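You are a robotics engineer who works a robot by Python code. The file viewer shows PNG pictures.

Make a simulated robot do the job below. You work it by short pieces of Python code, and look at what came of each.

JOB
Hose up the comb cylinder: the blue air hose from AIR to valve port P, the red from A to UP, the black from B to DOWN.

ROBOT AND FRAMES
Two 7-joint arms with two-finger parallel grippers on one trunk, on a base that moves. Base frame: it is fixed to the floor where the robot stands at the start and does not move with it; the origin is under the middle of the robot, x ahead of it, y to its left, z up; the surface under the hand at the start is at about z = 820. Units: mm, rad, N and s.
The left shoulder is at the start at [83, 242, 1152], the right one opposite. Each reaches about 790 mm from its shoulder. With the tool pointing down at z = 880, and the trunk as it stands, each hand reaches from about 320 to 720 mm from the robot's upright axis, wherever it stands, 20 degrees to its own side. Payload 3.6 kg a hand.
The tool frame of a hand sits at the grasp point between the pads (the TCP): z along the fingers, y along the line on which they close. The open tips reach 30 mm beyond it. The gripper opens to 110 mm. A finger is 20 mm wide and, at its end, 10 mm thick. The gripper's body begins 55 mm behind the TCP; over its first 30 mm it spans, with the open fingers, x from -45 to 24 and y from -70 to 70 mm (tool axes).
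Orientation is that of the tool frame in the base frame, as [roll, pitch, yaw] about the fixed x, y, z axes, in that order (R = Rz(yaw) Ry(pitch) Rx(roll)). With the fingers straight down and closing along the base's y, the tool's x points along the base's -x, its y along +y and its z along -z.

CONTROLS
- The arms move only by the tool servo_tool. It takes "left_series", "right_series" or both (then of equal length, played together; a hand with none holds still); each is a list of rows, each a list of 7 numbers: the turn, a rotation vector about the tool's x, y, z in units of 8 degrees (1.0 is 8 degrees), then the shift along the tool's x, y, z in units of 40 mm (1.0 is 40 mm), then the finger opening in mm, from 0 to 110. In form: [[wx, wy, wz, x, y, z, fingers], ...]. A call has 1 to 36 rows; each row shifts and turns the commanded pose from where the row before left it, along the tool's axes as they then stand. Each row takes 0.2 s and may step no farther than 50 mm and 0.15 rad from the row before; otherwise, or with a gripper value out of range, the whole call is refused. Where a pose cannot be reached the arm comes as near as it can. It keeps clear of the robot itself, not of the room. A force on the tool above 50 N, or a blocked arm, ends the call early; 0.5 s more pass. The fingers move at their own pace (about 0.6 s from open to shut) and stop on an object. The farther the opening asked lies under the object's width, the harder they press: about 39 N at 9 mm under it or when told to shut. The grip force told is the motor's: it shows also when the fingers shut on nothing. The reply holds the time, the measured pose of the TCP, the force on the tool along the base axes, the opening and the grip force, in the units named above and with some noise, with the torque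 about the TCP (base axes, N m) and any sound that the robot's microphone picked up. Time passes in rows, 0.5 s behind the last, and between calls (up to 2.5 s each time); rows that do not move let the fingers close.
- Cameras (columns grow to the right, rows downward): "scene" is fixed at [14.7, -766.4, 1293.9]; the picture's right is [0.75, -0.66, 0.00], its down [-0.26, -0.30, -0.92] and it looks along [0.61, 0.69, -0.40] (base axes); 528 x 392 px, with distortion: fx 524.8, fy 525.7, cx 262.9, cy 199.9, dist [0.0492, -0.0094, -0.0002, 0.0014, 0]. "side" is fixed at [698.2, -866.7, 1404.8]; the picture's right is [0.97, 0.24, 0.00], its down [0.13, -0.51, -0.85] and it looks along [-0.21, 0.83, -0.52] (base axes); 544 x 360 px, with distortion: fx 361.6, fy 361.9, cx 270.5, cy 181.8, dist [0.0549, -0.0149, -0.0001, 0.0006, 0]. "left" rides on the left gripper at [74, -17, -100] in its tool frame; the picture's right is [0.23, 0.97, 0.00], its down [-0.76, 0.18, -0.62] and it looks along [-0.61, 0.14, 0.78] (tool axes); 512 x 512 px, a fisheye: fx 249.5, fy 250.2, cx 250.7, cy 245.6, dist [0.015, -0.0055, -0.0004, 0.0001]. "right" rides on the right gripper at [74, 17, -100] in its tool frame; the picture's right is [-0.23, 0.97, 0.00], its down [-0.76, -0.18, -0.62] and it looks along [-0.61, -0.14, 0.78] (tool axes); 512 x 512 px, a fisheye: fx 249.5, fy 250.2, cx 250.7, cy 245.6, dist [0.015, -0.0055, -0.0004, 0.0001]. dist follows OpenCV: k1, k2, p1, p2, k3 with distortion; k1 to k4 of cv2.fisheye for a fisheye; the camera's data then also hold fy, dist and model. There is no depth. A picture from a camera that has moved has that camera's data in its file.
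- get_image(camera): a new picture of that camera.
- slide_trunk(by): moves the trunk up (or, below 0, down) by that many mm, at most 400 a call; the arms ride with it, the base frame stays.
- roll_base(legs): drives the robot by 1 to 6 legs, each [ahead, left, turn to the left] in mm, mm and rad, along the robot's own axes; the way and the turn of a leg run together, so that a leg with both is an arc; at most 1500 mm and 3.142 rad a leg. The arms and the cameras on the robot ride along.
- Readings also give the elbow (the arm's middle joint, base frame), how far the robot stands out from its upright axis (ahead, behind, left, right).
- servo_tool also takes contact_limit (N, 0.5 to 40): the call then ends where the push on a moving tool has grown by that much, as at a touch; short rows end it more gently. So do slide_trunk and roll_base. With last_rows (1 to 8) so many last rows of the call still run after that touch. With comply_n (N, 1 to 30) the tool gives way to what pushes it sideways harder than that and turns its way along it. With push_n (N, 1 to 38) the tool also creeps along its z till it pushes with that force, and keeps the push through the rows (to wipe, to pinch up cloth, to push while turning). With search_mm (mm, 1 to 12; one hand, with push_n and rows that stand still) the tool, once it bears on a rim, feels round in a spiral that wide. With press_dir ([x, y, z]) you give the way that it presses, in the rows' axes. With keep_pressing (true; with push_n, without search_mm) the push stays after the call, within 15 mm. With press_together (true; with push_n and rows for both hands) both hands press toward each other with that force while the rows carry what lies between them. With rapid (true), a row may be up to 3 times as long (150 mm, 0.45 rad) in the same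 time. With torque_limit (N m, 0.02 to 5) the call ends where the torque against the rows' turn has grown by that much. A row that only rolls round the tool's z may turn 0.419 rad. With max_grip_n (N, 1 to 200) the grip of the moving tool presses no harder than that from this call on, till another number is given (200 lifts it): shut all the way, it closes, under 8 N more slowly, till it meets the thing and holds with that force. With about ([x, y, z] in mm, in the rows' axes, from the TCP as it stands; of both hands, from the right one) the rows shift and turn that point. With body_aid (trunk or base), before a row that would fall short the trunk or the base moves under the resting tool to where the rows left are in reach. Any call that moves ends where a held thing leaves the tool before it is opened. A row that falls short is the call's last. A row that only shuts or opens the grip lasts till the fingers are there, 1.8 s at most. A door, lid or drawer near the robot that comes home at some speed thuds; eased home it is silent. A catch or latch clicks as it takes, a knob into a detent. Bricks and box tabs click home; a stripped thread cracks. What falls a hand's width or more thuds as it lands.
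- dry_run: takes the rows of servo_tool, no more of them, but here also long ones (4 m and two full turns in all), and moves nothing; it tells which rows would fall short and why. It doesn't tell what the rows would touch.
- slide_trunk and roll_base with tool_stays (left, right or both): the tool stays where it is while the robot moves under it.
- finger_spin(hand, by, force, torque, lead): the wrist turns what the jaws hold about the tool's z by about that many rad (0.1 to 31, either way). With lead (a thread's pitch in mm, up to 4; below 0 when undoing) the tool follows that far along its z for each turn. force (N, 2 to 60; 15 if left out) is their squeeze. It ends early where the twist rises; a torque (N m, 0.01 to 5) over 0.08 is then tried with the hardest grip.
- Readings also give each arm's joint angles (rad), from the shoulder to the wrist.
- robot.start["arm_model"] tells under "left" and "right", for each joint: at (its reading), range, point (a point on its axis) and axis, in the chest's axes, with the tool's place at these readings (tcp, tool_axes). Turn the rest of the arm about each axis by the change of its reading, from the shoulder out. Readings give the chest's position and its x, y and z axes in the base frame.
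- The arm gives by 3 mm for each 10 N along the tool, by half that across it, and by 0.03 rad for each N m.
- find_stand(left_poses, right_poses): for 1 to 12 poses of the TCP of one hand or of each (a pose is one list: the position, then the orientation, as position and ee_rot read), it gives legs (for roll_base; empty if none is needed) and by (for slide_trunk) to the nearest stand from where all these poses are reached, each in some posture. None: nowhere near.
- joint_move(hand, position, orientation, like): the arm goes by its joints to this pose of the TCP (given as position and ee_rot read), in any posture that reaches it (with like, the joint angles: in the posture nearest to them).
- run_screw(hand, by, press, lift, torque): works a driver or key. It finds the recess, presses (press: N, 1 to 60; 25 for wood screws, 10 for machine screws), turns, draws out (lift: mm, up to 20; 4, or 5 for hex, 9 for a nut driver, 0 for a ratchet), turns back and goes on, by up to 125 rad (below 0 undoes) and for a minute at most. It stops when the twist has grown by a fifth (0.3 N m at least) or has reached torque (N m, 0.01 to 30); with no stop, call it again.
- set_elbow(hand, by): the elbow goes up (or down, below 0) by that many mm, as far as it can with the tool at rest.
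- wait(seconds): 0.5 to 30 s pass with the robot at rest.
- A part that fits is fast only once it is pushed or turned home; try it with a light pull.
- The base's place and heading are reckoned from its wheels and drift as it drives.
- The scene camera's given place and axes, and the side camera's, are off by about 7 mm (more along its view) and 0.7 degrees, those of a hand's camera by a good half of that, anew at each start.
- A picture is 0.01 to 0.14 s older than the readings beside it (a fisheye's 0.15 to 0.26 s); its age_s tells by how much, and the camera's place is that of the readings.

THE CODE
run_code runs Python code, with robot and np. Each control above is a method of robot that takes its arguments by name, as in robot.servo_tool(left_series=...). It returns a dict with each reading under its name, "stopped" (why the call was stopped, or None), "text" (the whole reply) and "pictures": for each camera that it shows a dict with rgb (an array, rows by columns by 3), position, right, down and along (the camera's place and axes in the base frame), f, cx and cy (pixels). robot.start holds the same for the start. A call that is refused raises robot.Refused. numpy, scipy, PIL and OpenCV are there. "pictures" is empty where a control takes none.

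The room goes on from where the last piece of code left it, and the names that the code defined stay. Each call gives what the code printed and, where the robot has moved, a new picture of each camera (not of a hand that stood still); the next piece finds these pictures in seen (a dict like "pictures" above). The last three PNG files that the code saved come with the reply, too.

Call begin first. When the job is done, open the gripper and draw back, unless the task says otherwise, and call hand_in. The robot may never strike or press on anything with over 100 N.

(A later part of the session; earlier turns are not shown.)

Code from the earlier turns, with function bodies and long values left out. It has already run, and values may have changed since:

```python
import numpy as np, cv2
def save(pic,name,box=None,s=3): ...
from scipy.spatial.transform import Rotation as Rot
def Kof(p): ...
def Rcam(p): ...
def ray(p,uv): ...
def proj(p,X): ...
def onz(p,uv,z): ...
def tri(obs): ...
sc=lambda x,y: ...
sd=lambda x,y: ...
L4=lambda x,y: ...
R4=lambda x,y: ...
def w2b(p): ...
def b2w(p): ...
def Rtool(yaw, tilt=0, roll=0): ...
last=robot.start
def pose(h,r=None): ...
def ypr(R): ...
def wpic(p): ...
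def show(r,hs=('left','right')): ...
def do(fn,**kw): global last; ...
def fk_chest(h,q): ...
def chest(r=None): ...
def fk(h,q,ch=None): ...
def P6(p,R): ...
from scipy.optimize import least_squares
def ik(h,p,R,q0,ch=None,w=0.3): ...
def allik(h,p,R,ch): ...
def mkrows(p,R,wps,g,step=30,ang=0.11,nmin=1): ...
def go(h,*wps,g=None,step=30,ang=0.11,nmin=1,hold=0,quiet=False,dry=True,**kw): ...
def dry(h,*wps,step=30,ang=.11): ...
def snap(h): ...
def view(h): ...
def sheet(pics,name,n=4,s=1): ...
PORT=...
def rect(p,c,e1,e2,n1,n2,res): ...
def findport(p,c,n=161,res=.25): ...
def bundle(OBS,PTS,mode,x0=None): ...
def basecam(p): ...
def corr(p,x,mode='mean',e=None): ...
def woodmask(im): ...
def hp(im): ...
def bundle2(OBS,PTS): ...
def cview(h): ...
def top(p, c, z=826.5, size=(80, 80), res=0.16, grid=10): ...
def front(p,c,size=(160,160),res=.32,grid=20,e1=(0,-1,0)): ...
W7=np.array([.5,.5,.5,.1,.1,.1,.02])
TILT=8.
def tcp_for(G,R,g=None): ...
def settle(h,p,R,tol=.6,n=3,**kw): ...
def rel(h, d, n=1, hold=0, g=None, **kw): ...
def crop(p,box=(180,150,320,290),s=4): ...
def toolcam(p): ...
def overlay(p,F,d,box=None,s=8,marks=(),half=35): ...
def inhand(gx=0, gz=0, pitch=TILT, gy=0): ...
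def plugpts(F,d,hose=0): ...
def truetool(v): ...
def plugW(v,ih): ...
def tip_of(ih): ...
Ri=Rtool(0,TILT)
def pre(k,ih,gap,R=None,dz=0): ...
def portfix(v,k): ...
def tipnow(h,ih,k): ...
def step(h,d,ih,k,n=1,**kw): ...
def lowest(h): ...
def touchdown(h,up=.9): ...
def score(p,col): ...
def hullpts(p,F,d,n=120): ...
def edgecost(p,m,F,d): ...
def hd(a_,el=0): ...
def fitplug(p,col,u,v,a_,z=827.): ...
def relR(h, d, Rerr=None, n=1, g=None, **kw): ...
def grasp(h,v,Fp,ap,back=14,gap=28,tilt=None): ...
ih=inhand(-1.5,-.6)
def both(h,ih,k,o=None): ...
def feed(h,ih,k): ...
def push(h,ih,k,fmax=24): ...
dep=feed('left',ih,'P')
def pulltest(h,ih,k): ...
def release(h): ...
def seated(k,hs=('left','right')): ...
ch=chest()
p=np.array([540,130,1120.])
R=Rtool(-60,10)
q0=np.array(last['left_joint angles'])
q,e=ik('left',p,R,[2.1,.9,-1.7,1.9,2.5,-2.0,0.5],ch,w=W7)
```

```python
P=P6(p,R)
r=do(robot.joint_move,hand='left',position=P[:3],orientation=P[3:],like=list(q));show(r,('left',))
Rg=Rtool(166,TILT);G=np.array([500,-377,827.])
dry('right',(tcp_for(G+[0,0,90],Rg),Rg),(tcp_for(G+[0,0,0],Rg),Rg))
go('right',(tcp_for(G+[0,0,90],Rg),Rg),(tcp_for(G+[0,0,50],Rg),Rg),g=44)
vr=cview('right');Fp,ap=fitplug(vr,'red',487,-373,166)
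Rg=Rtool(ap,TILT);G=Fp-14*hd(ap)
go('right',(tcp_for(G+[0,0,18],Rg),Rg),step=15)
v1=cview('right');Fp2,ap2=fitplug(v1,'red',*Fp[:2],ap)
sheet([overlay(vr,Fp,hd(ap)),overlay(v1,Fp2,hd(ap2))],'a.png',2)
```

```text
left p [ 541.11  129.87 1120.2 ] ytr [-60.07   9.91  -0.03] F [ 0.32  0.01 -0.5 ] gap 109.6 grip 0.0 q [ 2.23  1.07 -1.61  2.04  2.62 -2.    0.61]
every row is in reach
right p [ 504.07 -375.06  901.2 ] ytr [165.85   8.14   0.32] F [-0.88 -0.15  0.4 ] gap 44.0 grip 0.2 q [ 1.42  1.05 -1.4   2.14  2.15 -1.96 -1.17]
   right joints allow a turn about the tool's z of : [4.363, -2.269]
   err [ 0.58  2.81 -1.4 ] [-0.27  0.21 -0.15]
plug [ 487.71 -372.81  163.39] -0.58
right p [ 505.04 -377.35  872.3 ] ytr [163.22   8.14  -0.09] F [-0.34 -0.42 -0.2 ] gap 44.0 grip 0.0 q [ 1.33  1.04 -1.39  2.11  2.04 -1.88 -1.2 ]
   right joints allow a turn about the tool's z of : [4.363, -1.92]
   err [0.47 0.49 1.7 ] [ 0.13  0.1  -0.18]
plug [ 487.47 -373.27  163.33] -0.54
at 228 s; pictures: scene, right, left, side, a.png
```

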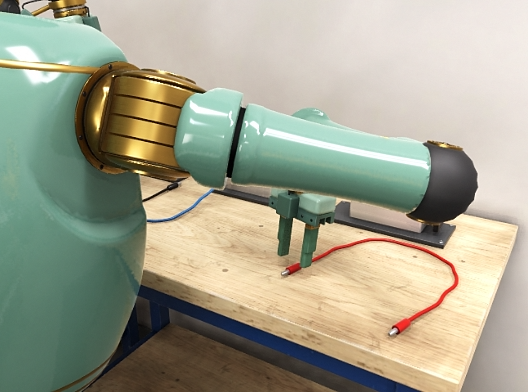

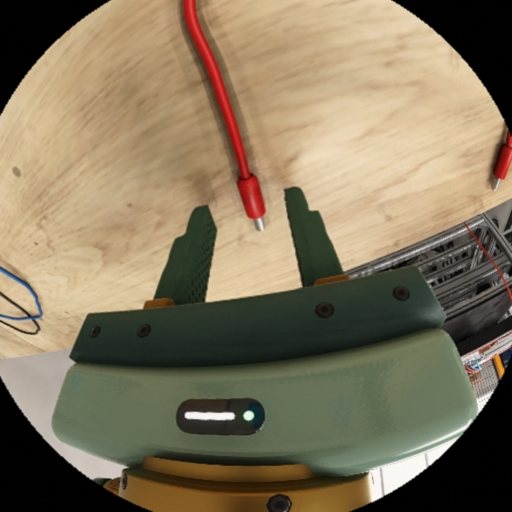

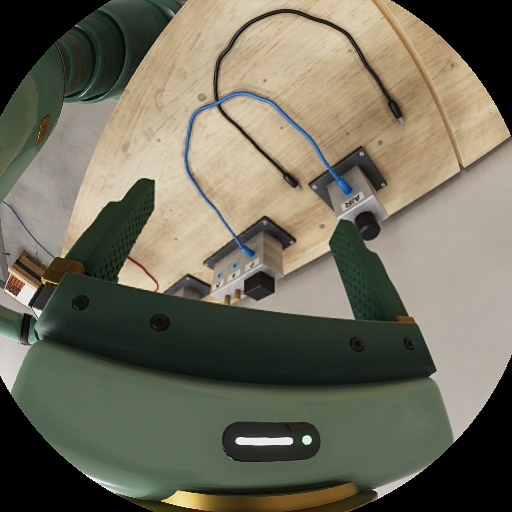

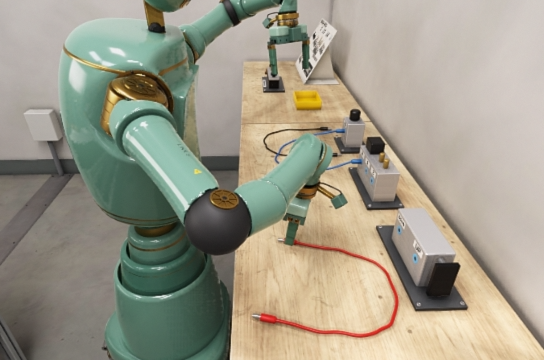

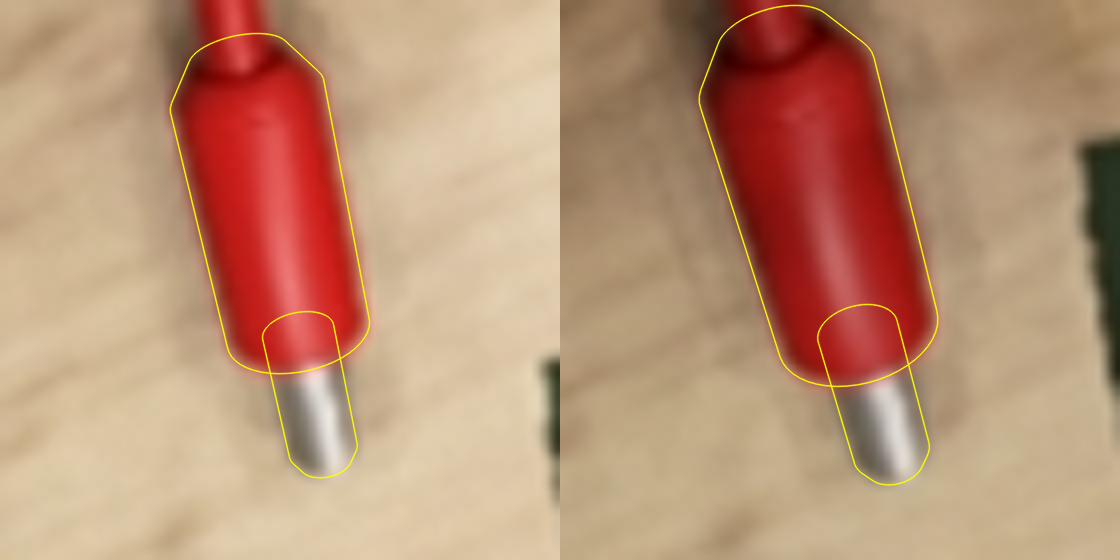

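```python
va,vb=grasp('right',v1,Fp2,ap2)
ih=inhand(-2,-.4)
sheet([overlay(toolcam(va),*ih,half=40,s=8),overlay(toolcam(vb),*ih,half=40,s=8)],'a.png',2)
```

```text
corr [-1.16 -1.47  0.  ] [-0.1  -0.06  0.12]
right tcp [ 504.4  -378.09  854.5 ] G [ 500.93 -377.    828.91] [163.22   8.08  -0.09] F [ 0.1  -0.03 -0.1 ] gap 28.2 0.2 None {}
right tcp [ 505.58 -378.66  850.8 ] G [ 502.09 -377.57  825.21] [163.22   8.14  -0.09] F [-1.65  0.4   1.7 ] gap 28.3 0.5 stopped in row 11 (right hand): the force on the tool changed by as much as was asked; the commanded pose now lies on the row's line, as far along as the tool got {}
lowest at touch 819.6489181647001
right tcp [ 505.16 -378.33  850.9 ] G [ 501.69 -377.24  825.31] [163.22   8.08  -0.09] F [-0.01  0.12  0.08] gap 28.2 0.0 None {}
right tcp [ 504.95 -378.68  851.9 ] G [ 501.46 -377.58  826.31] [163.22   8.14  -0.09] F [0.1  0.02 0.05] gap 18.1 0.1 None {}
right tcp [ 504.17 -377.81  853.2 ] G [ 500.68 -376.72  827.61] [163.22   8.14  -0.09] F [ 0.15 -0.11  0.52] gap 11.8 39.3 None {}
right tcp [ 504.06 -377.47  879.9 ] G [ 500.6  -376.38  854.31] [163.22   8.08  -0.09] F [ 0.33  0.74 -0.2 ] gap 11.8 39.3 None {}
at 238 s; pictures: scene, right, side, a.png
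```

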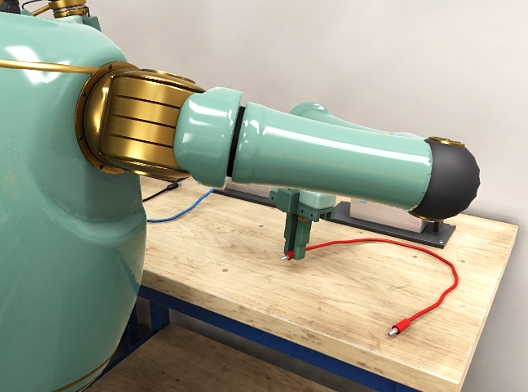

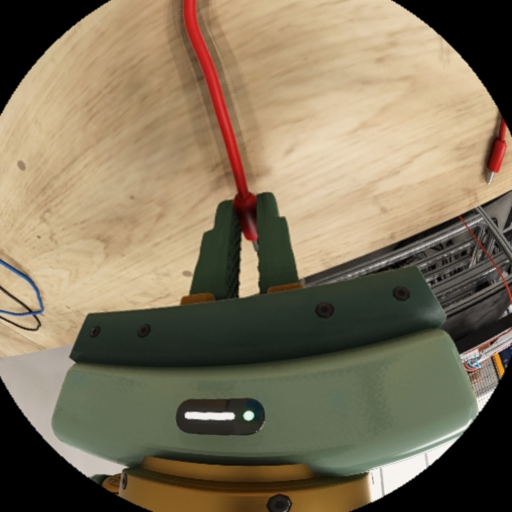

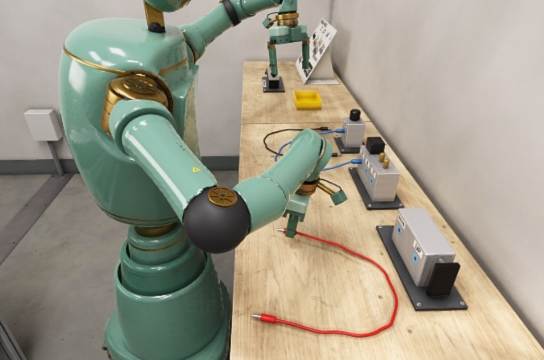

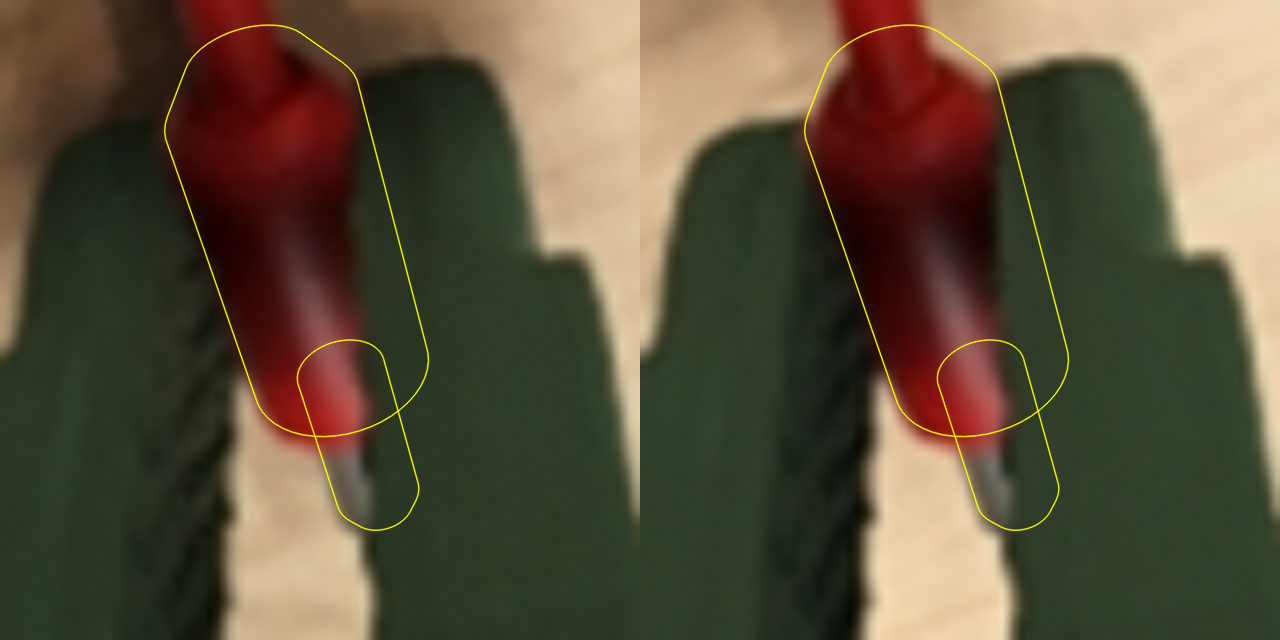

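```python
ih=inhand(-1,-.5)
ws=[(np.array([490,-330,905.]),Rtool(130,8)),(np.array([500,-250,915.]),Rtool(90,8)),(np.array([560,-170,920.]),Rtool(40,8)),(pre('A',ih,70,dz=8),Ri),(pre('A',ih,20),Ri)]
dry('right',*ws,(pre('A',ih,-24),Ri))
r=go('right',*ws,step=20,ang=.1)
r=go('left',((600,30,1000),Rtool(-70,30)),(np.array([625,-5,940.]),Rtool(-72,38)),step=25)
vr=cview('right');F,d=plugW(vr,ih);e=F+16*d-PORT['A'];print(e)
rel('right',np.array([-6,0,0.3])-e,n=4,hold=1)
vr,vl=both('right',ih,'A')
```

```text
every row is in reach
right p [ 685.11 -144.42  906.  ] ytr [0.13 8.31 0.15] F [ 0.45 -0.24 -0.4 ] gap 11.8 grip 39.3 q [ 1.71  0.17 -1.7   1.29  1.93 -1.64  1.64]
   right joints allow a turn about the tool's z of : [1.396, -4.712]
   err [0.22 0.65 1.37] [ 0.15 -0.31  0.13]
left p [624.23  -3.25 939.6 ] ytr [-71.69  37.76   0.3 ] F [-0.03 -0.1  -0.4 ] gap 109.6 grip 0.1 q [ 1.5   0.87 -1.45  1.9   1.85 -1.07  0.  ]
   left joints allow a turn about the tool's z of : [2.967, -3.84]
   err [-0.77  1.75 -0.4 ] [ 0.32 -0.21  0.31]
[-19.97   1.14   1.83]
right tcp [ 697.66 -145.12  903.9 ] G [ 701.44 -145.04  878.33] [0.13 8.42 0.15] F [-0.68 -0.52 -0.2 ] gap 11.8 39.1 None {}
tip-port [-6.84 -0.19  0.27] [57.3   0.12  0.41]
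at 250 s; pictures: scene, right, left, side, a.png
```

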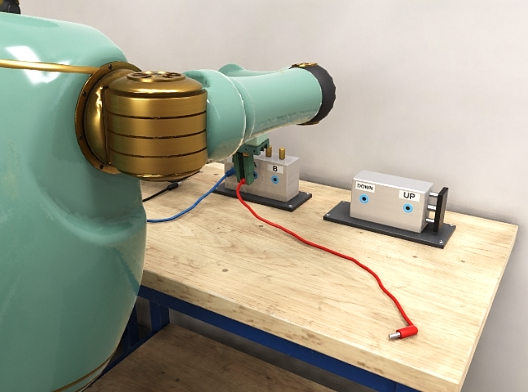

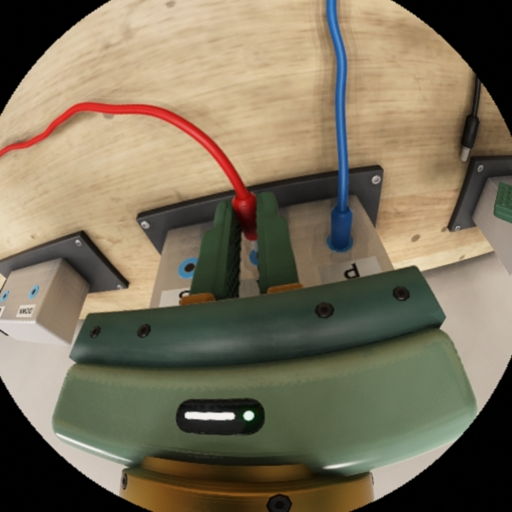

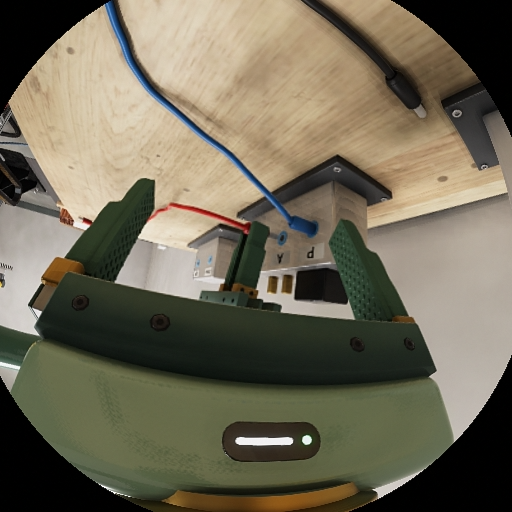

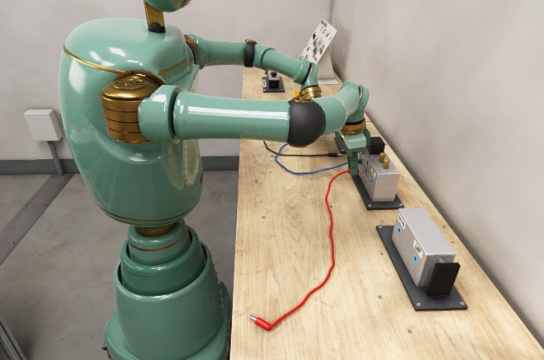

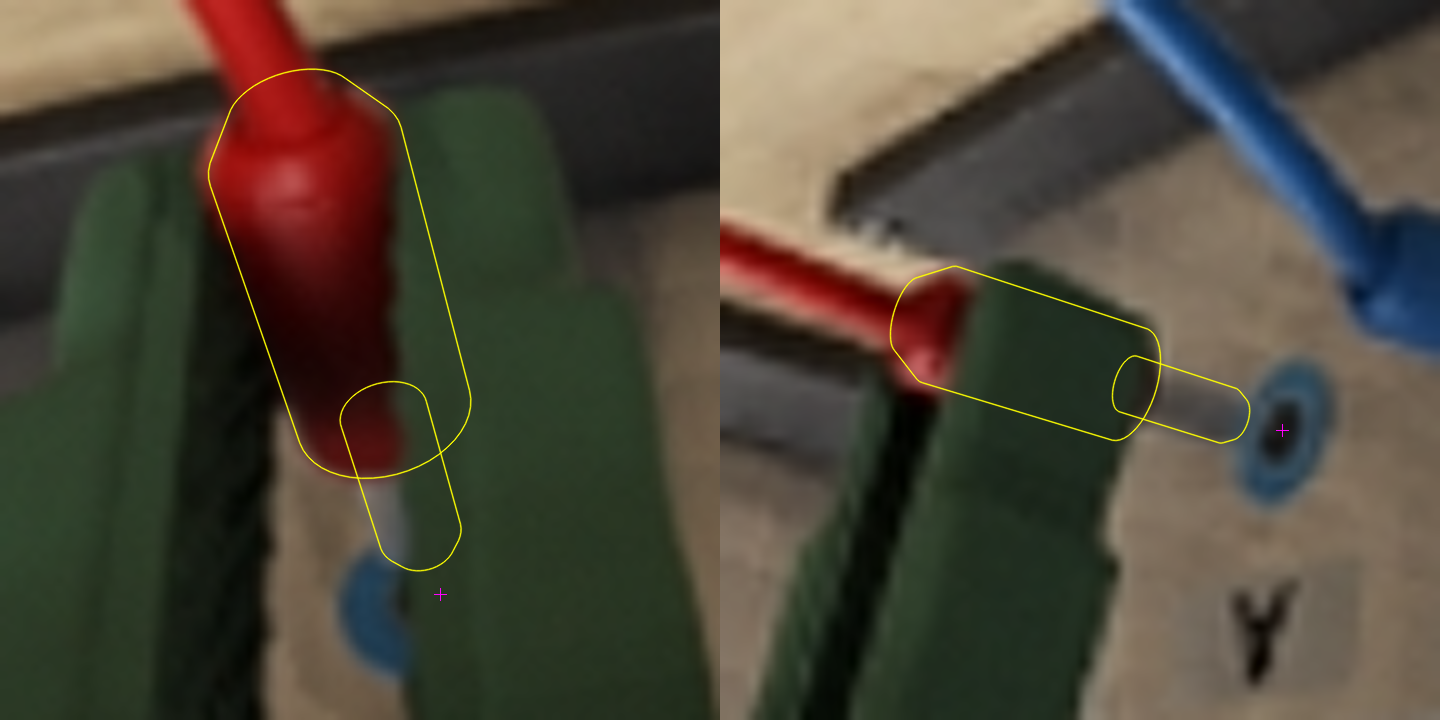

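```python
rel('right',[1,-.3,0.2],n=1)
dep=feed('right',ih,'A')
if dep>3.5: sn,F=push('right',ih,'A')
vr,vl=both('right',ih,'A')
```

```text
right tcp [ 698.26 -147.6   905.7 ] G [ 702.04 -147.53  880.13] [0.13 8.42 0.15] F [-0.1   0.35 -0.2 ] gap 11.8 38.8 None {}
right tcp [ 709.48 -143.4   905.6 ] G [ 713.   -143.25  879.99] [0.49 7.85 0.26] F [ 0.69  1.57 -1.4 ] gap 11.8 38.9 stopped in row 14 (right hand): the force on the tool changed by as much as was asked; the commanded pose now lies on the row's line, as far along as the tool got {}
[4.52 2.08 0.88] None
tip [4.56 1.98 1.01] F [-1.95  2.32 -5.  ] M [0.05 0.21 0.07] gap 11.8  
tip [6.6  0.58 0.18] F [-4.09  0.77 -1.42] M [-0.03  0.11  0.04] gap 11.8  
tip [ 8.68 -0.1   0.28] F [-3.84  1.43 -0.76] M [0.03 0.11 0.05] gap 11.8  
tip [ 9.49 -0.03 -0.68] F [-4.46  0.02 -0.81] M [-0.    0.14  0.  ] gap 11.8  
tip [ 9.22 -0.    0.15] F [-9.43  0.59  0.82] M [0.01 0.17 0.04] gap 11.8  
tip [10.48 -0.32  0.21] F [-12.62  -0.04   0.92] M [ 0.01  0.31 -0.01] gap 11.8  
tip [11.06 -0.3   0.64] F [-14.58  -0.58   1.82] M [-0.01  0.31 -0.01] gap 11.8  
tip [11.37 -0.36  0.61] F [-15.55  -0.41   0.56] M [0.01 0.34 0.02] gap 11.8  
tip [14.73 -0.75  0.34] F [-11.73  -0.54  -0.78] M [-0.02  0.32 -0.01] gap 11.8  {'heard': 'snap'}
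tip [16.35 -0.45  0.31] F [-13.32  -1.83   0.49] M [-0.04  0.32 -0.03] gap 11.8  
tip [16.4  -0.48  0.24] F [-15.63  -2.27  -0.84] M [-0.02  0.33 -0.04] gap 11.8  
tip [16.39 -0.5   0.31] F [-22.83  -3.09  -0.68] M [-0.08  0.45 -0.08] gap 11.8  
tip-port [16.18  0.08 -0.06] [57.3   0.19 -0.59]
at 268 s; pictures: scene, right, side, a.png
```

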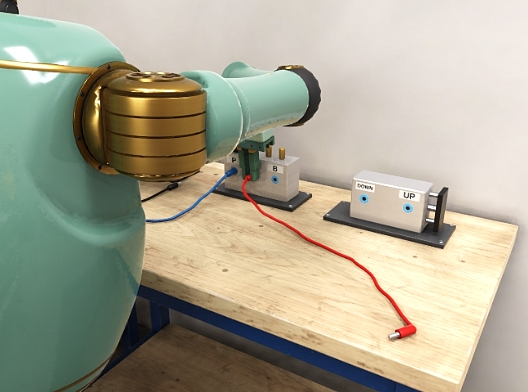

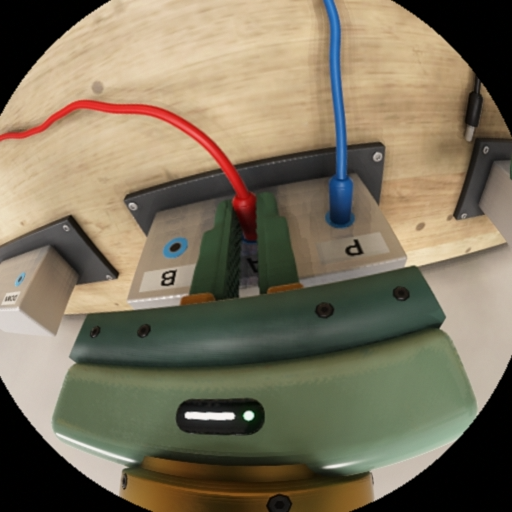

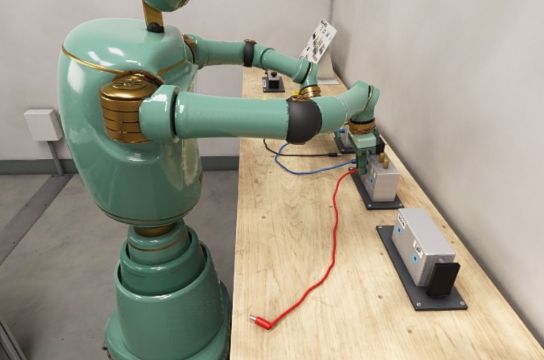

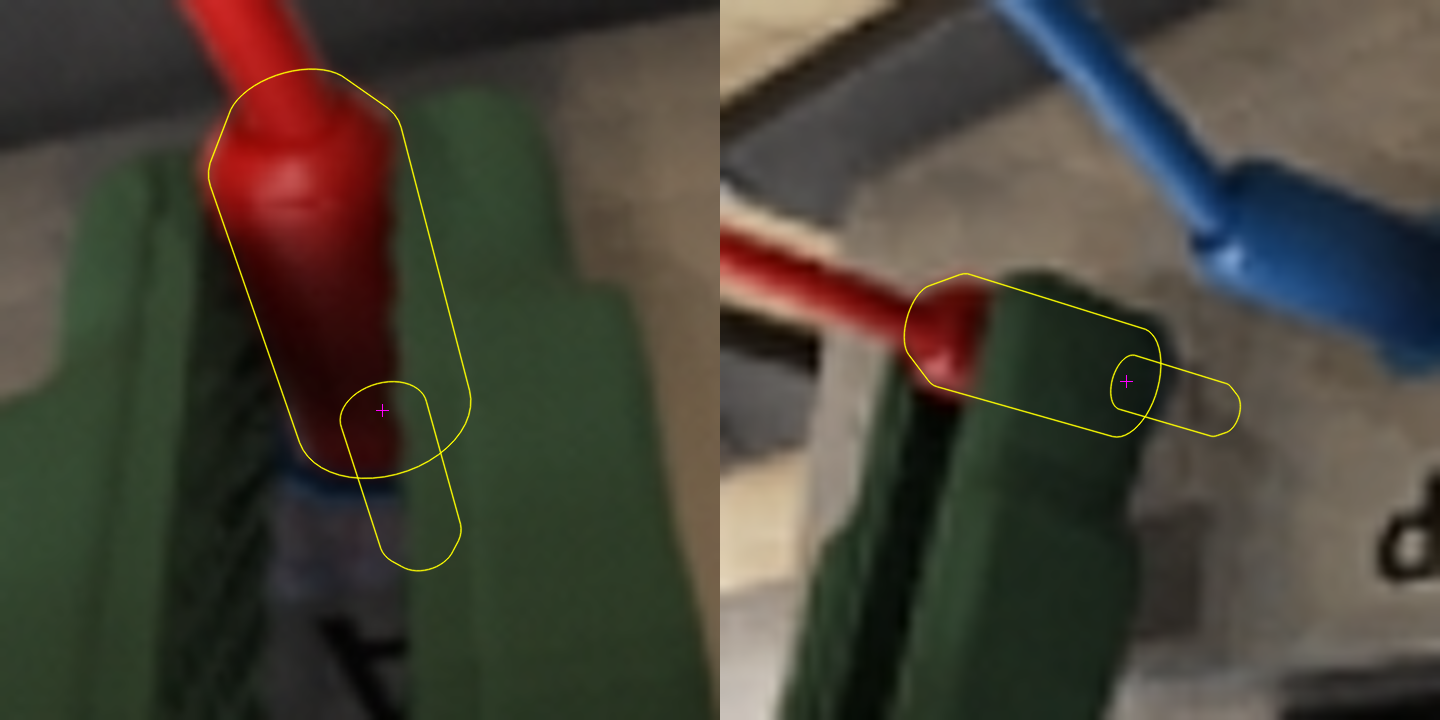

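```python
if pulltest('right',ih,'A'):
    release('right');seated('A')
    r=go('left',((580,60,1030),Rtool(-50,20)),quiet=True)
    w=[((600,-250,1000),Rtool(30,8)),((480,-480,960),Rtool(110,8)),((440,-575,930),Rtool(140,8))]
    dry('right',*w)
```

```text
tip [16.42 -0.51  0.28] F [-16.64  -1.52   0.65] M [-0.06  0.3  -0.09] gap 11.8  
tip [16.37 -0.48  0.28] F [-10.08   0.71   0.73] M [0.01 0.2  0.04] gap 11.8  
tip [16.42 -0.52  0.32] F [-4.14  2.65  1.21] M [0.08 0.08 0.08] gap 11.8  
tip [16.33 -0.49  0.3 ] F [ 5.91  4.7  -1.36] M [ 0.17 -0.08  0.11] gap 11.8  
tip [16.37  0.72  1.27] F [8.72 3.96 0.26] M [ 0.13 -0.22  0.11] gap 11.8  
tip [16.32  0.65  1.23] F [1.42 1.81 1.25] M [ 0.06 -0.07  0.05] gap 11.8  
right tcp [ 719.88 -145.95  903.8 ] G [ 723.57 -146.08  878.21] [ 0.23  8.19 -0.32] F [0.   0.59 0.5 ] gap 31.5 0.0 None {}
right tcp [ 711.37 -148.16  913.2 ] G [ 715.08 -148.28  887.62] [ 0.23  8.25 -0.32] F [-0.42  0.34 -0.9 ] gap 31.5 0.0 None {}
right tcp [ 691.74 -144.98  971.4 ] G [ 695.45 -145.05  945.82] [ 0.25  8.25 -0.2 ] F [ 0.74 -0.33  0.6 ] gap 31.5 0.1 None {}
every row is in reach
at 281 s; pictures: scene, right, left, side, a.png
```

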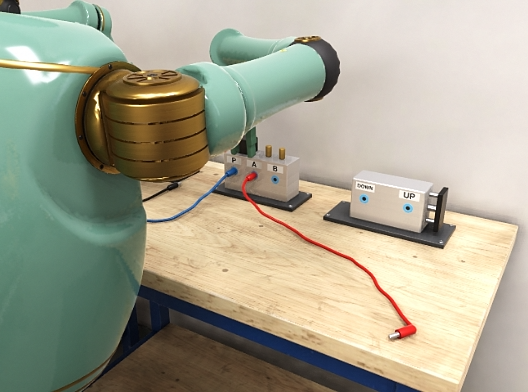

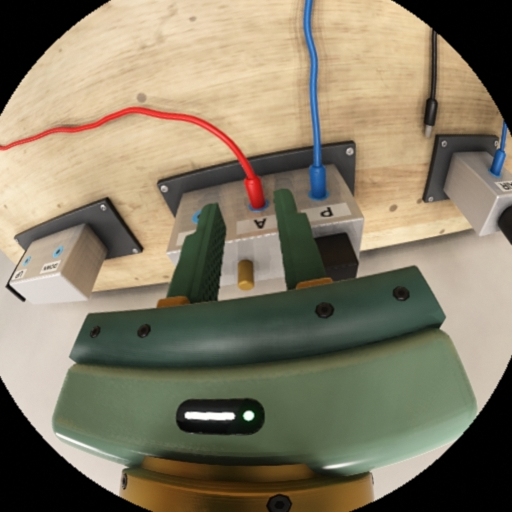

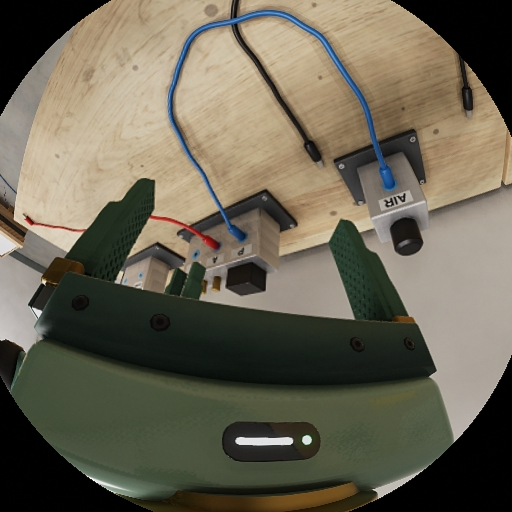

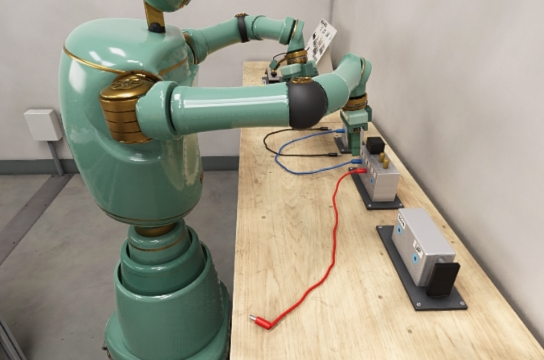

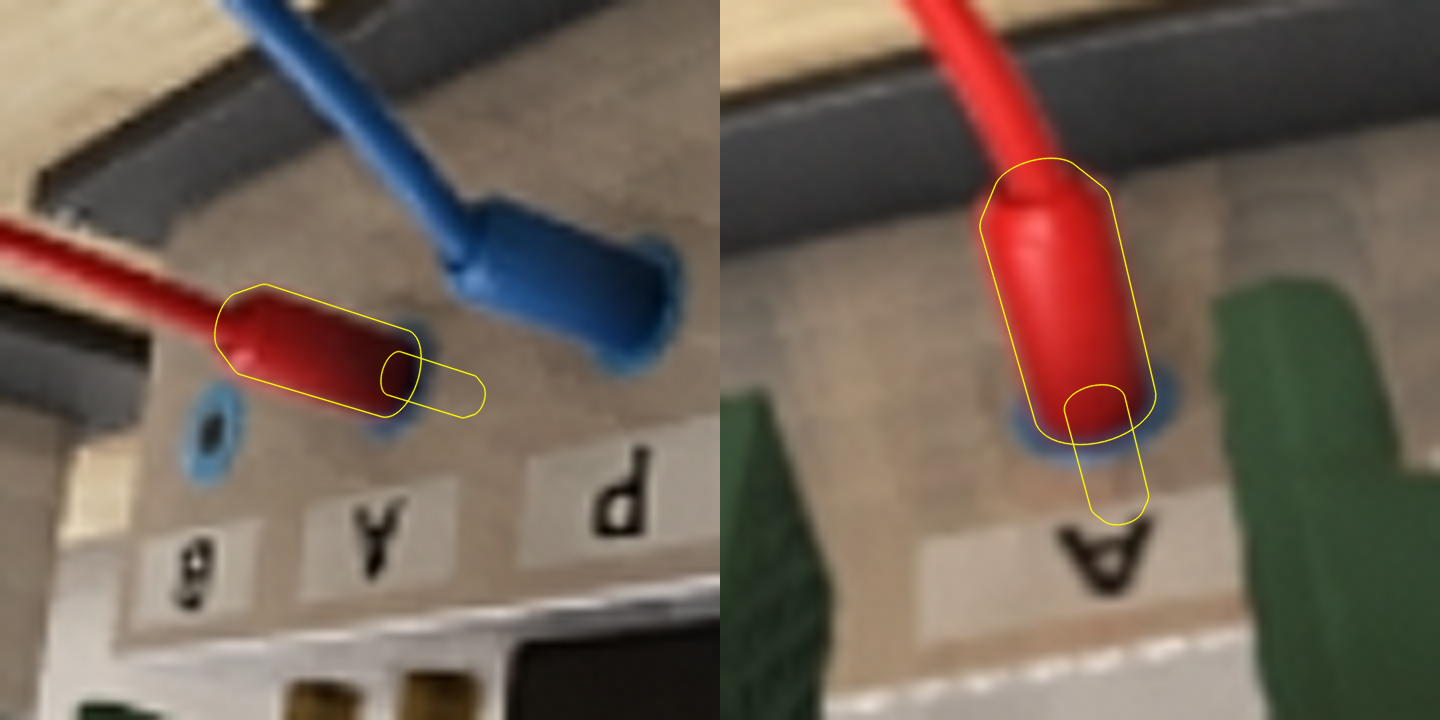

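```python
r=go('right',((620,-220,1040),Rtool(10,8)),((540,-400,1120),Rtool(60,10)),g=60,quiet=True)
r=do(robot.roll_base,legs=[[0,-130,0]]);show(r);print(b2w(list(r['robot x, y, heading'][:2])+[0]),r['robot x, y, heading'])
ch=chest();q0=np.array(last['right_joint angles'])
p=np.array([520,-560,1110.]);R=Rtool(140,8)
q,e=ik('right',p,R,[2.1,1.0,-1.6,2.0,-2.0,2.0,1.0],ch,w=W7);print(q,e);qq=q
for s in np.linspace(0,1,7): print(fk('right',q0+(q-q0)*s)[0])
for nm,(p_,R_) in {'red2':((435,-590,852),Rtool(140,8)),'mid':((480,-570,920),Rtool(230,8)),'m2':((600,-510,920),Rtool(310,8)),'UP':((730,-501,905),Rtool(0,8))}.items():
    qq,e=ik('right',np.array(p_,float),R_,qq,ch,w=W7);print(nm,qq,round(e,2),fk('right',qq,ch)[2][3])
```

```text
left p [ 579.41  -75.61 1029.2 ] ytr [-50.12  20.11  -0.09] F [-1.09 -0.5   0.6 ] gap 109.6 grip 0.0 q [ 1.9   0.98 -1.55  2.11  2.08 -1.56  0.74]
right p [ 538.68 -535.81 1120.  ] ytr [59.88 10.2   0.37] F [ 0.51 -0.05 -0.3 ] gap 59.9 grip 0.0 q [ 2.02  1.12 -1.36  2.02  2.67 -2.17  0.68]
[ 109.96 -257.71    0.  ] [180.5, -214.3, 0.3]
[ 2.15  1.13 -1.57  1.96 -1.98  2.32  0.75] 0.0001391411239191451
[ 539.67 -536.38 1120.7 ]
[ 651.76 -511.08 1175.12]
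[ 697.89 -482.11 1297.03]
[ 631.32 -419.84 1361.54]
[ 546.87 -383.88 1284.35]
[ 522.23 -447.1  1159.9 ]
[ 520. -560. 1110.]
red2 [ 1.72  1.42 -1.97  2.29 -2.15  1.49  1.14] 0.0 [ 267.73 -804.98 1137.49]
mid [ 1.85  1.21 -1.85  2.26 -2.23  1.88 -0.42] 0.0 [ 331.73 -782.39 1157.13]
m2 [ 1.83  0.87 -1.82  1.93 -2.24  1.72 -1.72] 0.0 [ 417.44 -720.94 1162.65]
UP [ 1.78  0.61 -1.81  1.31 -2.02  1.49 -2.86] 0.0 [ 466.55 -656.94 1150.92]
at 286 s; pictures: scene, right, left, side
```

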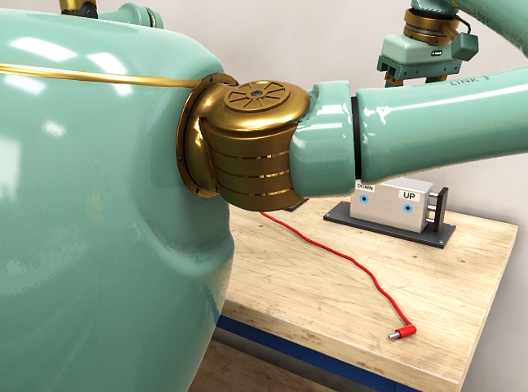

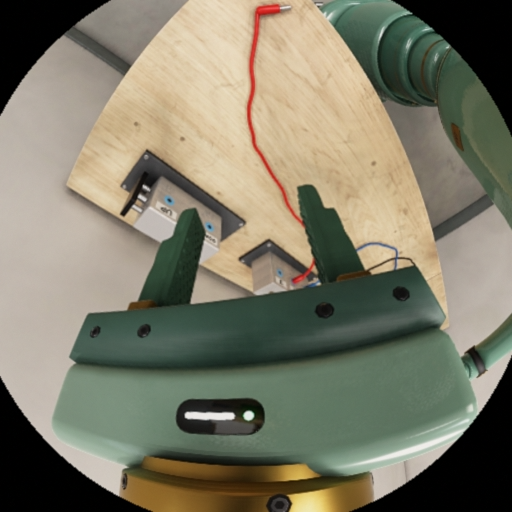

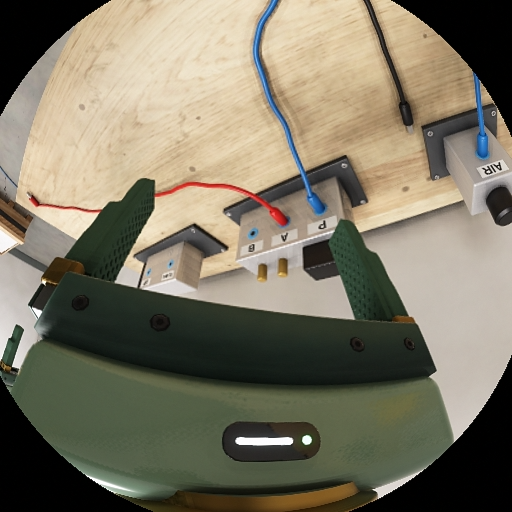

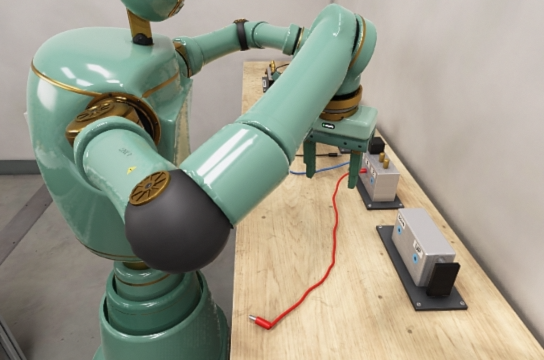

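```python
P=P6(p,R)
r=do(robot.joint_move,hand='right',position=P[:3],orientation=P[3:],like=list(q));show(r,('right',))
PORT0={k:v.copy() for k,v in PORT.items()}
def reloc(vs,keys):
    obs=[]
    for v in vs:
        for k in keys:
            c=PORT[k];d=c-v['position'];uv=proj(v,c)
            if np.linalg.norm(d)>380 or not(8<uv[0]<504 and 8<uv[1]<330) or d[0]/np.linalg.norm(d)<.4: continue
            o,im=findport(v,c)
            if o is not None: obs.append((v,k,o[0]))
    c0=np.mean([PORT0[k] for k in keys],0)
    T=lambda x,X: Rot.from_euler('z',x[3]/100).apply(X-c0)+c0+x[:3]
    f=lambda x:np.r_[np.concatenate([(proj(v,T(x,PORT0[k]))-uv)/.6 for v,k,uv in obs]),x/np.array([8,8,.5,.5])]
    s=least_squares(f,np.zeros(4));print(len(obs),'shift',s.x,'rms',np.sqrt(np.mean(s.fun[:-4]**2))*.6)
    for k in PORT: PORT[k]=T(s.x,PORT0[k])
    return s.x
vs=[]
for w in [((600,-250,980),Rtool(-30,20)),((650,-330,950),Rtool(-10,25)),((630,-370,945),Rtool(-50,35))]:
    r=go('left',w,quiet=True);vs.append(cview('left'))
reloc(vs,['B','DOWN','UP']);print(PORT)
r=go('left',((600,-220,1020),Rtool(-50,25)),quiet=True)
```

```text
right p [ 520.56 -558.5  1110.6 ] ytr [139.82   8.08   0.15] F [ 0.9   0.56 -0.3 ] gap 59.9 grip 0.0 q [ 2.22  1.13 -1.6   1.96 -1.96  2.34  0.74]
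6 shift [-2.09 -2.75  0.23  0.14] rms 0.6358775857672158
{'AIR': array([737.08, 132.33, 879.82]), 'P': array([737.18, -92.76, 879.73]), 'A': array([ 737.  , -147.82,  879.76]), 'B': array([ 737.18, -202.69,  879.73]), 'DOWN': array([ 737.51, -413.02,  879.49]), 'UP': array([ 737.93, -503.58,  879.32])}
at 299 s; pictures: scene, right, left, side
```

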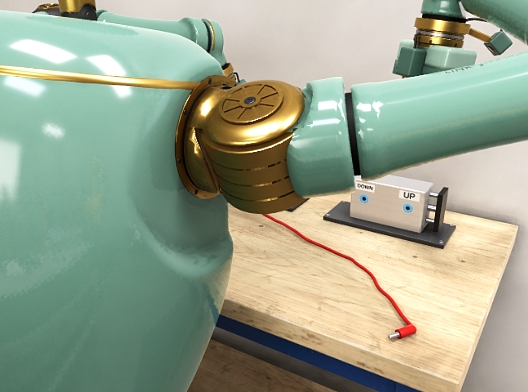

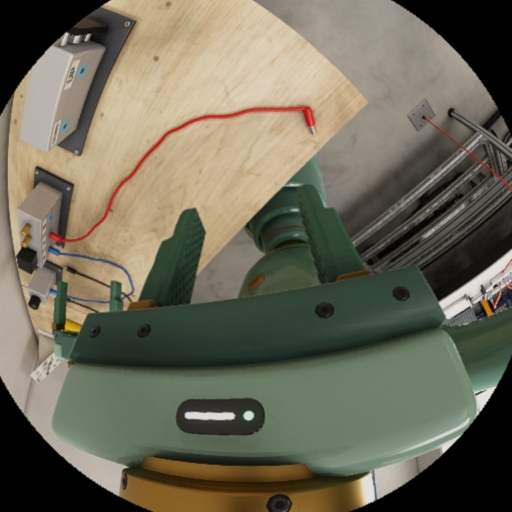

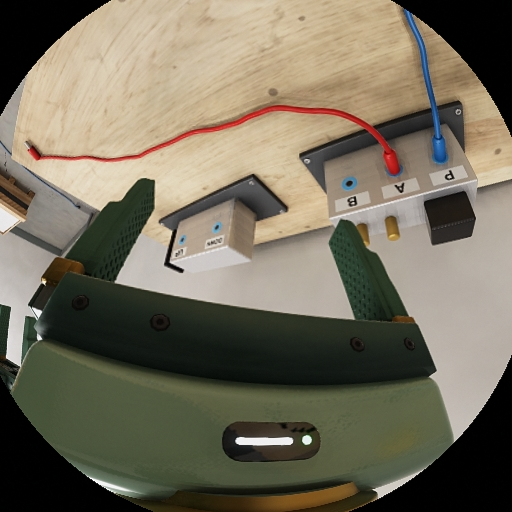

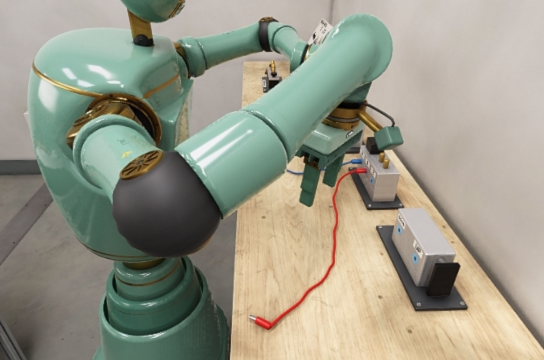

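```python
vr=cview('right');a1=onz(vr,(311,125),827);a2=onz(vr,(307,108),827);print(a1,a2,np.degrees(np.arctan2(*(a1-a2)[1::-1])))
ap=np.degrees(np.arctan2(*(a1-a2)[1::-1]))%360
Rg=Rtool(ap,TILT);G=(a1+a2)/2
dry('right',(tcp_for(G+[0,0,90],Rg),Rg),(tcp_for(G+[0,0,0],Rg),Rg))
go('right',(tcp_for(G+[0,0,120],Rg),Rg),(tcp_for(G+[0,0,50],Rg),Rg),g=44)
vr=cview('right');Fp,ap=fitplug(vr,'red',*a1[:2],ap)
Rg=Rtool(ap,TILT);G=Fp-14*hd(ap)
go('right',(tcp_for(G+[0,0,18],Rg),Rg),step=15)
v1=cview('right');Fp2,ap2=fitplug(v1,'red',*Fp[:2],ap)
sheet([overlay(vr,Fp,hd(ap)),overlay(v1,Fp2,hd(ap2))],'a.png',2)
```

```text
[ 415.17 -592.32  827.  ] [ 439.19 -608.7   827.  ] 145.72367951366508
every row is in reach
right p [ 427.17 -606.07  903.3 ] ytr [145.85   7.91  -0.15] F [-0.25 -0.13  0.  ] gap 43.7 grip 0.1 q [ 1.74  1.53 -1.79  2.35 -2.12  1.71  0.89]
   right joints allow a turn about the tool's z of : [2.094, -3.84]
   err [-2.99 -3.54  0.7 ] [ 0.07 -0.16  0.12]
plug [ 414.98 -594.23  148.08] -0.58
right p [ 431.07 -604.24  869.8 ] ytr [147.69   8.02  -0.09] F [0.53 0.36 0.5 ] gap 43.7 grip 0.1 q [ 1.66  1.48 -1.83  2.3  -2.15  1.6   0.91]
   right joints allow a turn about the tool's z of : [2.094, -3.84]
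   err [ 1.16 -0.7  -0.8 ] [ 0.09 -0.03 -0.39]
plug [ 416.42 -594.36  148.75] -0.52
at 305 s; pictures: scene, right, side, a.png
```

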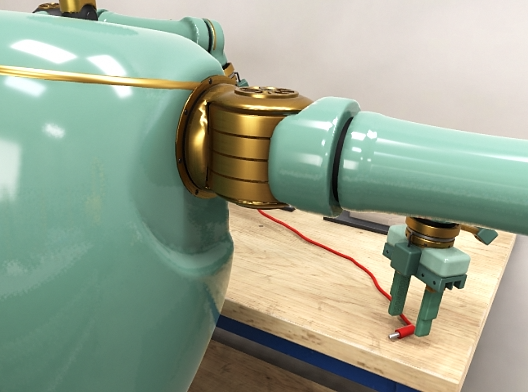

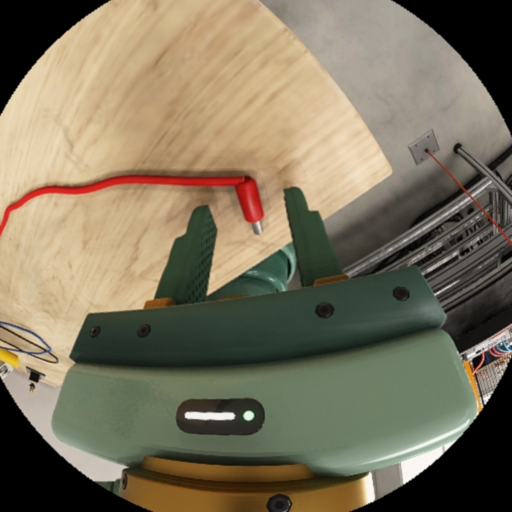

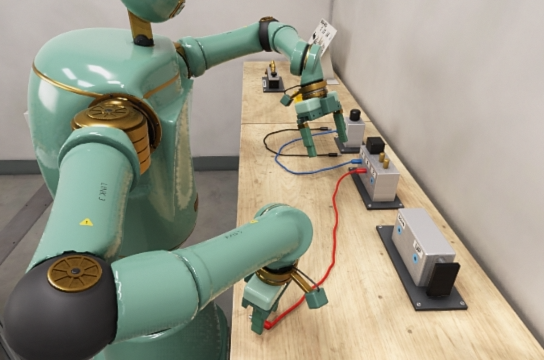

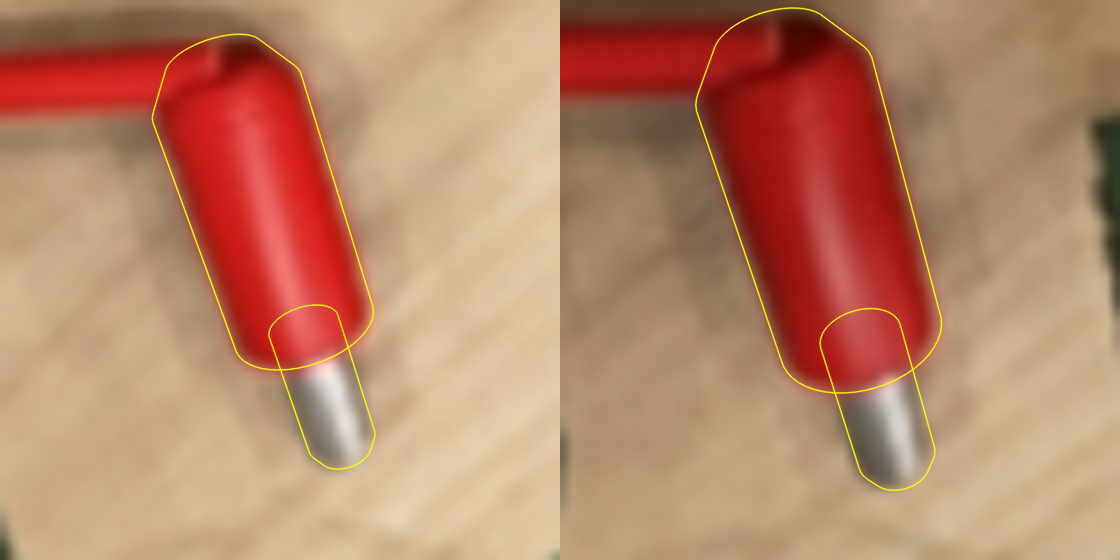

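```python
va,vb=grasp('right',v1,Fp2,ap2,back=13.3)
ih=inhand(-2,-.5)
sheet([overlay(toolcam(va),*ih,half=40,s=8),overlay(toolcam(vb),*ih,half=40,s=8)],'a.png',2)
```

```text
corr [-1.43  0.52  0.  ] [-0.06  0.04  0.56]
right tcp [ 431.35 -600.24  856.6 ] G [ 428.21 -598.38  831.01] [148.75   8.14   0.09] F [-0.7   0.11 -0.8 ] gap 27.7 0.1 None {}
right tcp [ 431.27 -600.85  850.8 ] G [ 428.2  -598.96  825.2 ] [148.73   8.02  -0.03] F [0.26 2.22 1.5 ] gap 27.4 0.3 stopped in row 9 (right hand): the force on the tool changed by as much as was asked; the commanded pose now lies on the row's line, as far along as the tool got {}
lowest at touch 819.6840096634734
right tcp [ 431.76 -601.31  851.2 ] G [ 428.67 -599.44  825.6 ] [148.62   8.02   0.03] F [ 0.05  0.03 -0.03] gap 27.5 0.1 None {}
right tcp [ 431.84 -602.07  852.1 ] G [ 428.71 -600.17  826.51] [148.62   8.14   0.03] F [-0.12  0.07  0.08] gap 17.7 0.1 None {}
right tcp [ 431.49 -601.85  852.  ] G [ 428.36 -599.96  826.41] [148.62   8.14   0.03] F [0.03 0.22 1.07] gap 11.9 38.9 None {}
right tcp [ 429.41 -601.11  882.1 ] G [ 426.26 -599.22  856.51] [148.8    8.19   0.03] F [ 0.72  0.3  -0.4 ] gap 11.9 38.8 None {}
at 315 s; pictures: scene, right, side, a.png
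```

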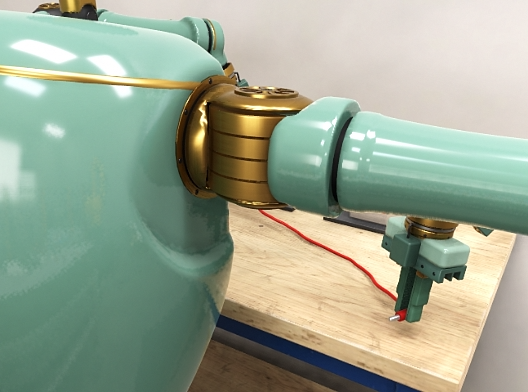

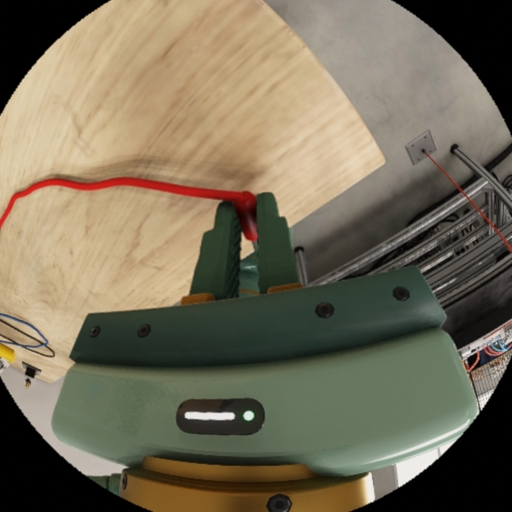

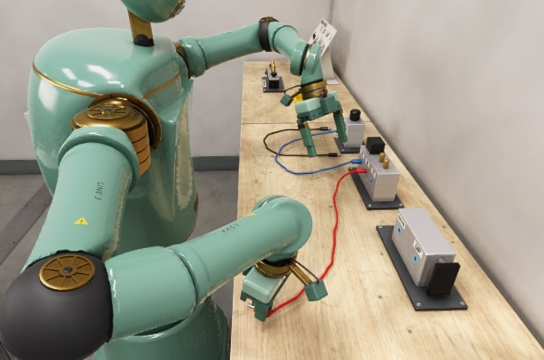

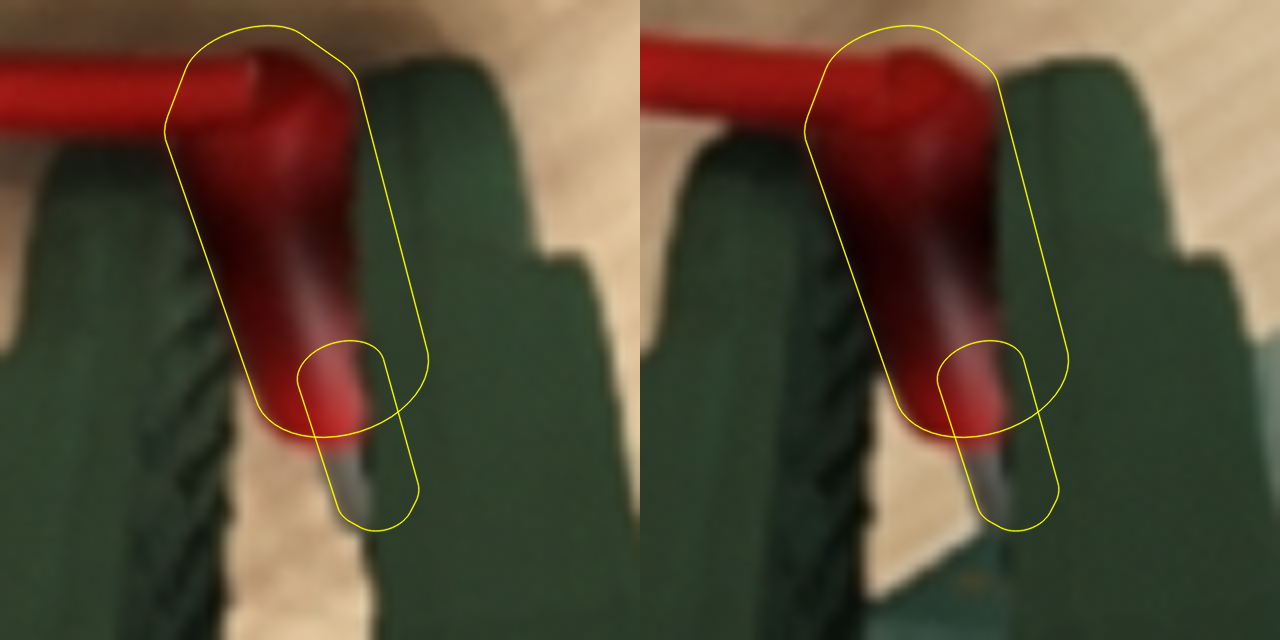

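```python
ih=inhand(-1.1,-.5)
r=go('left',((580,-100,1040),Rtool(-50,25)),quiet=True)
ws=[(np.array([450,-560,950.]),Rtool(200,8)),(np.array([460,-480,1020.]),Rtool(260,8)),(np.array([480,-480,960.]),Rtool(310,8))]
dry('right',*ws,(np.array([560,-500,915.]),Rtool(350,8)),(pre('UP',ih,20),Ri),(pre('UP',ih,-24),Ri))
r=go('right',*ws,step=20,ang=.1)
```

```text
every row is in reach
right p [ 479.35 -478.14  958.4 ] ytr [-50.21   8.08  -0.03] F [ 0.35  0.1  -0.7 ] gap 11.9 grip 39.0 q [ 2.05  0.94 -1.89  2.41 -2.18  1.79 -1.37]
   right joints allow a turn about the tool's z of : [4.887, -1.745]
   err [-0.65  1.86 -1.6 ] [-0.08 -0.02 -0.21]
at 323 s; pictures: scene, right, left, side
```

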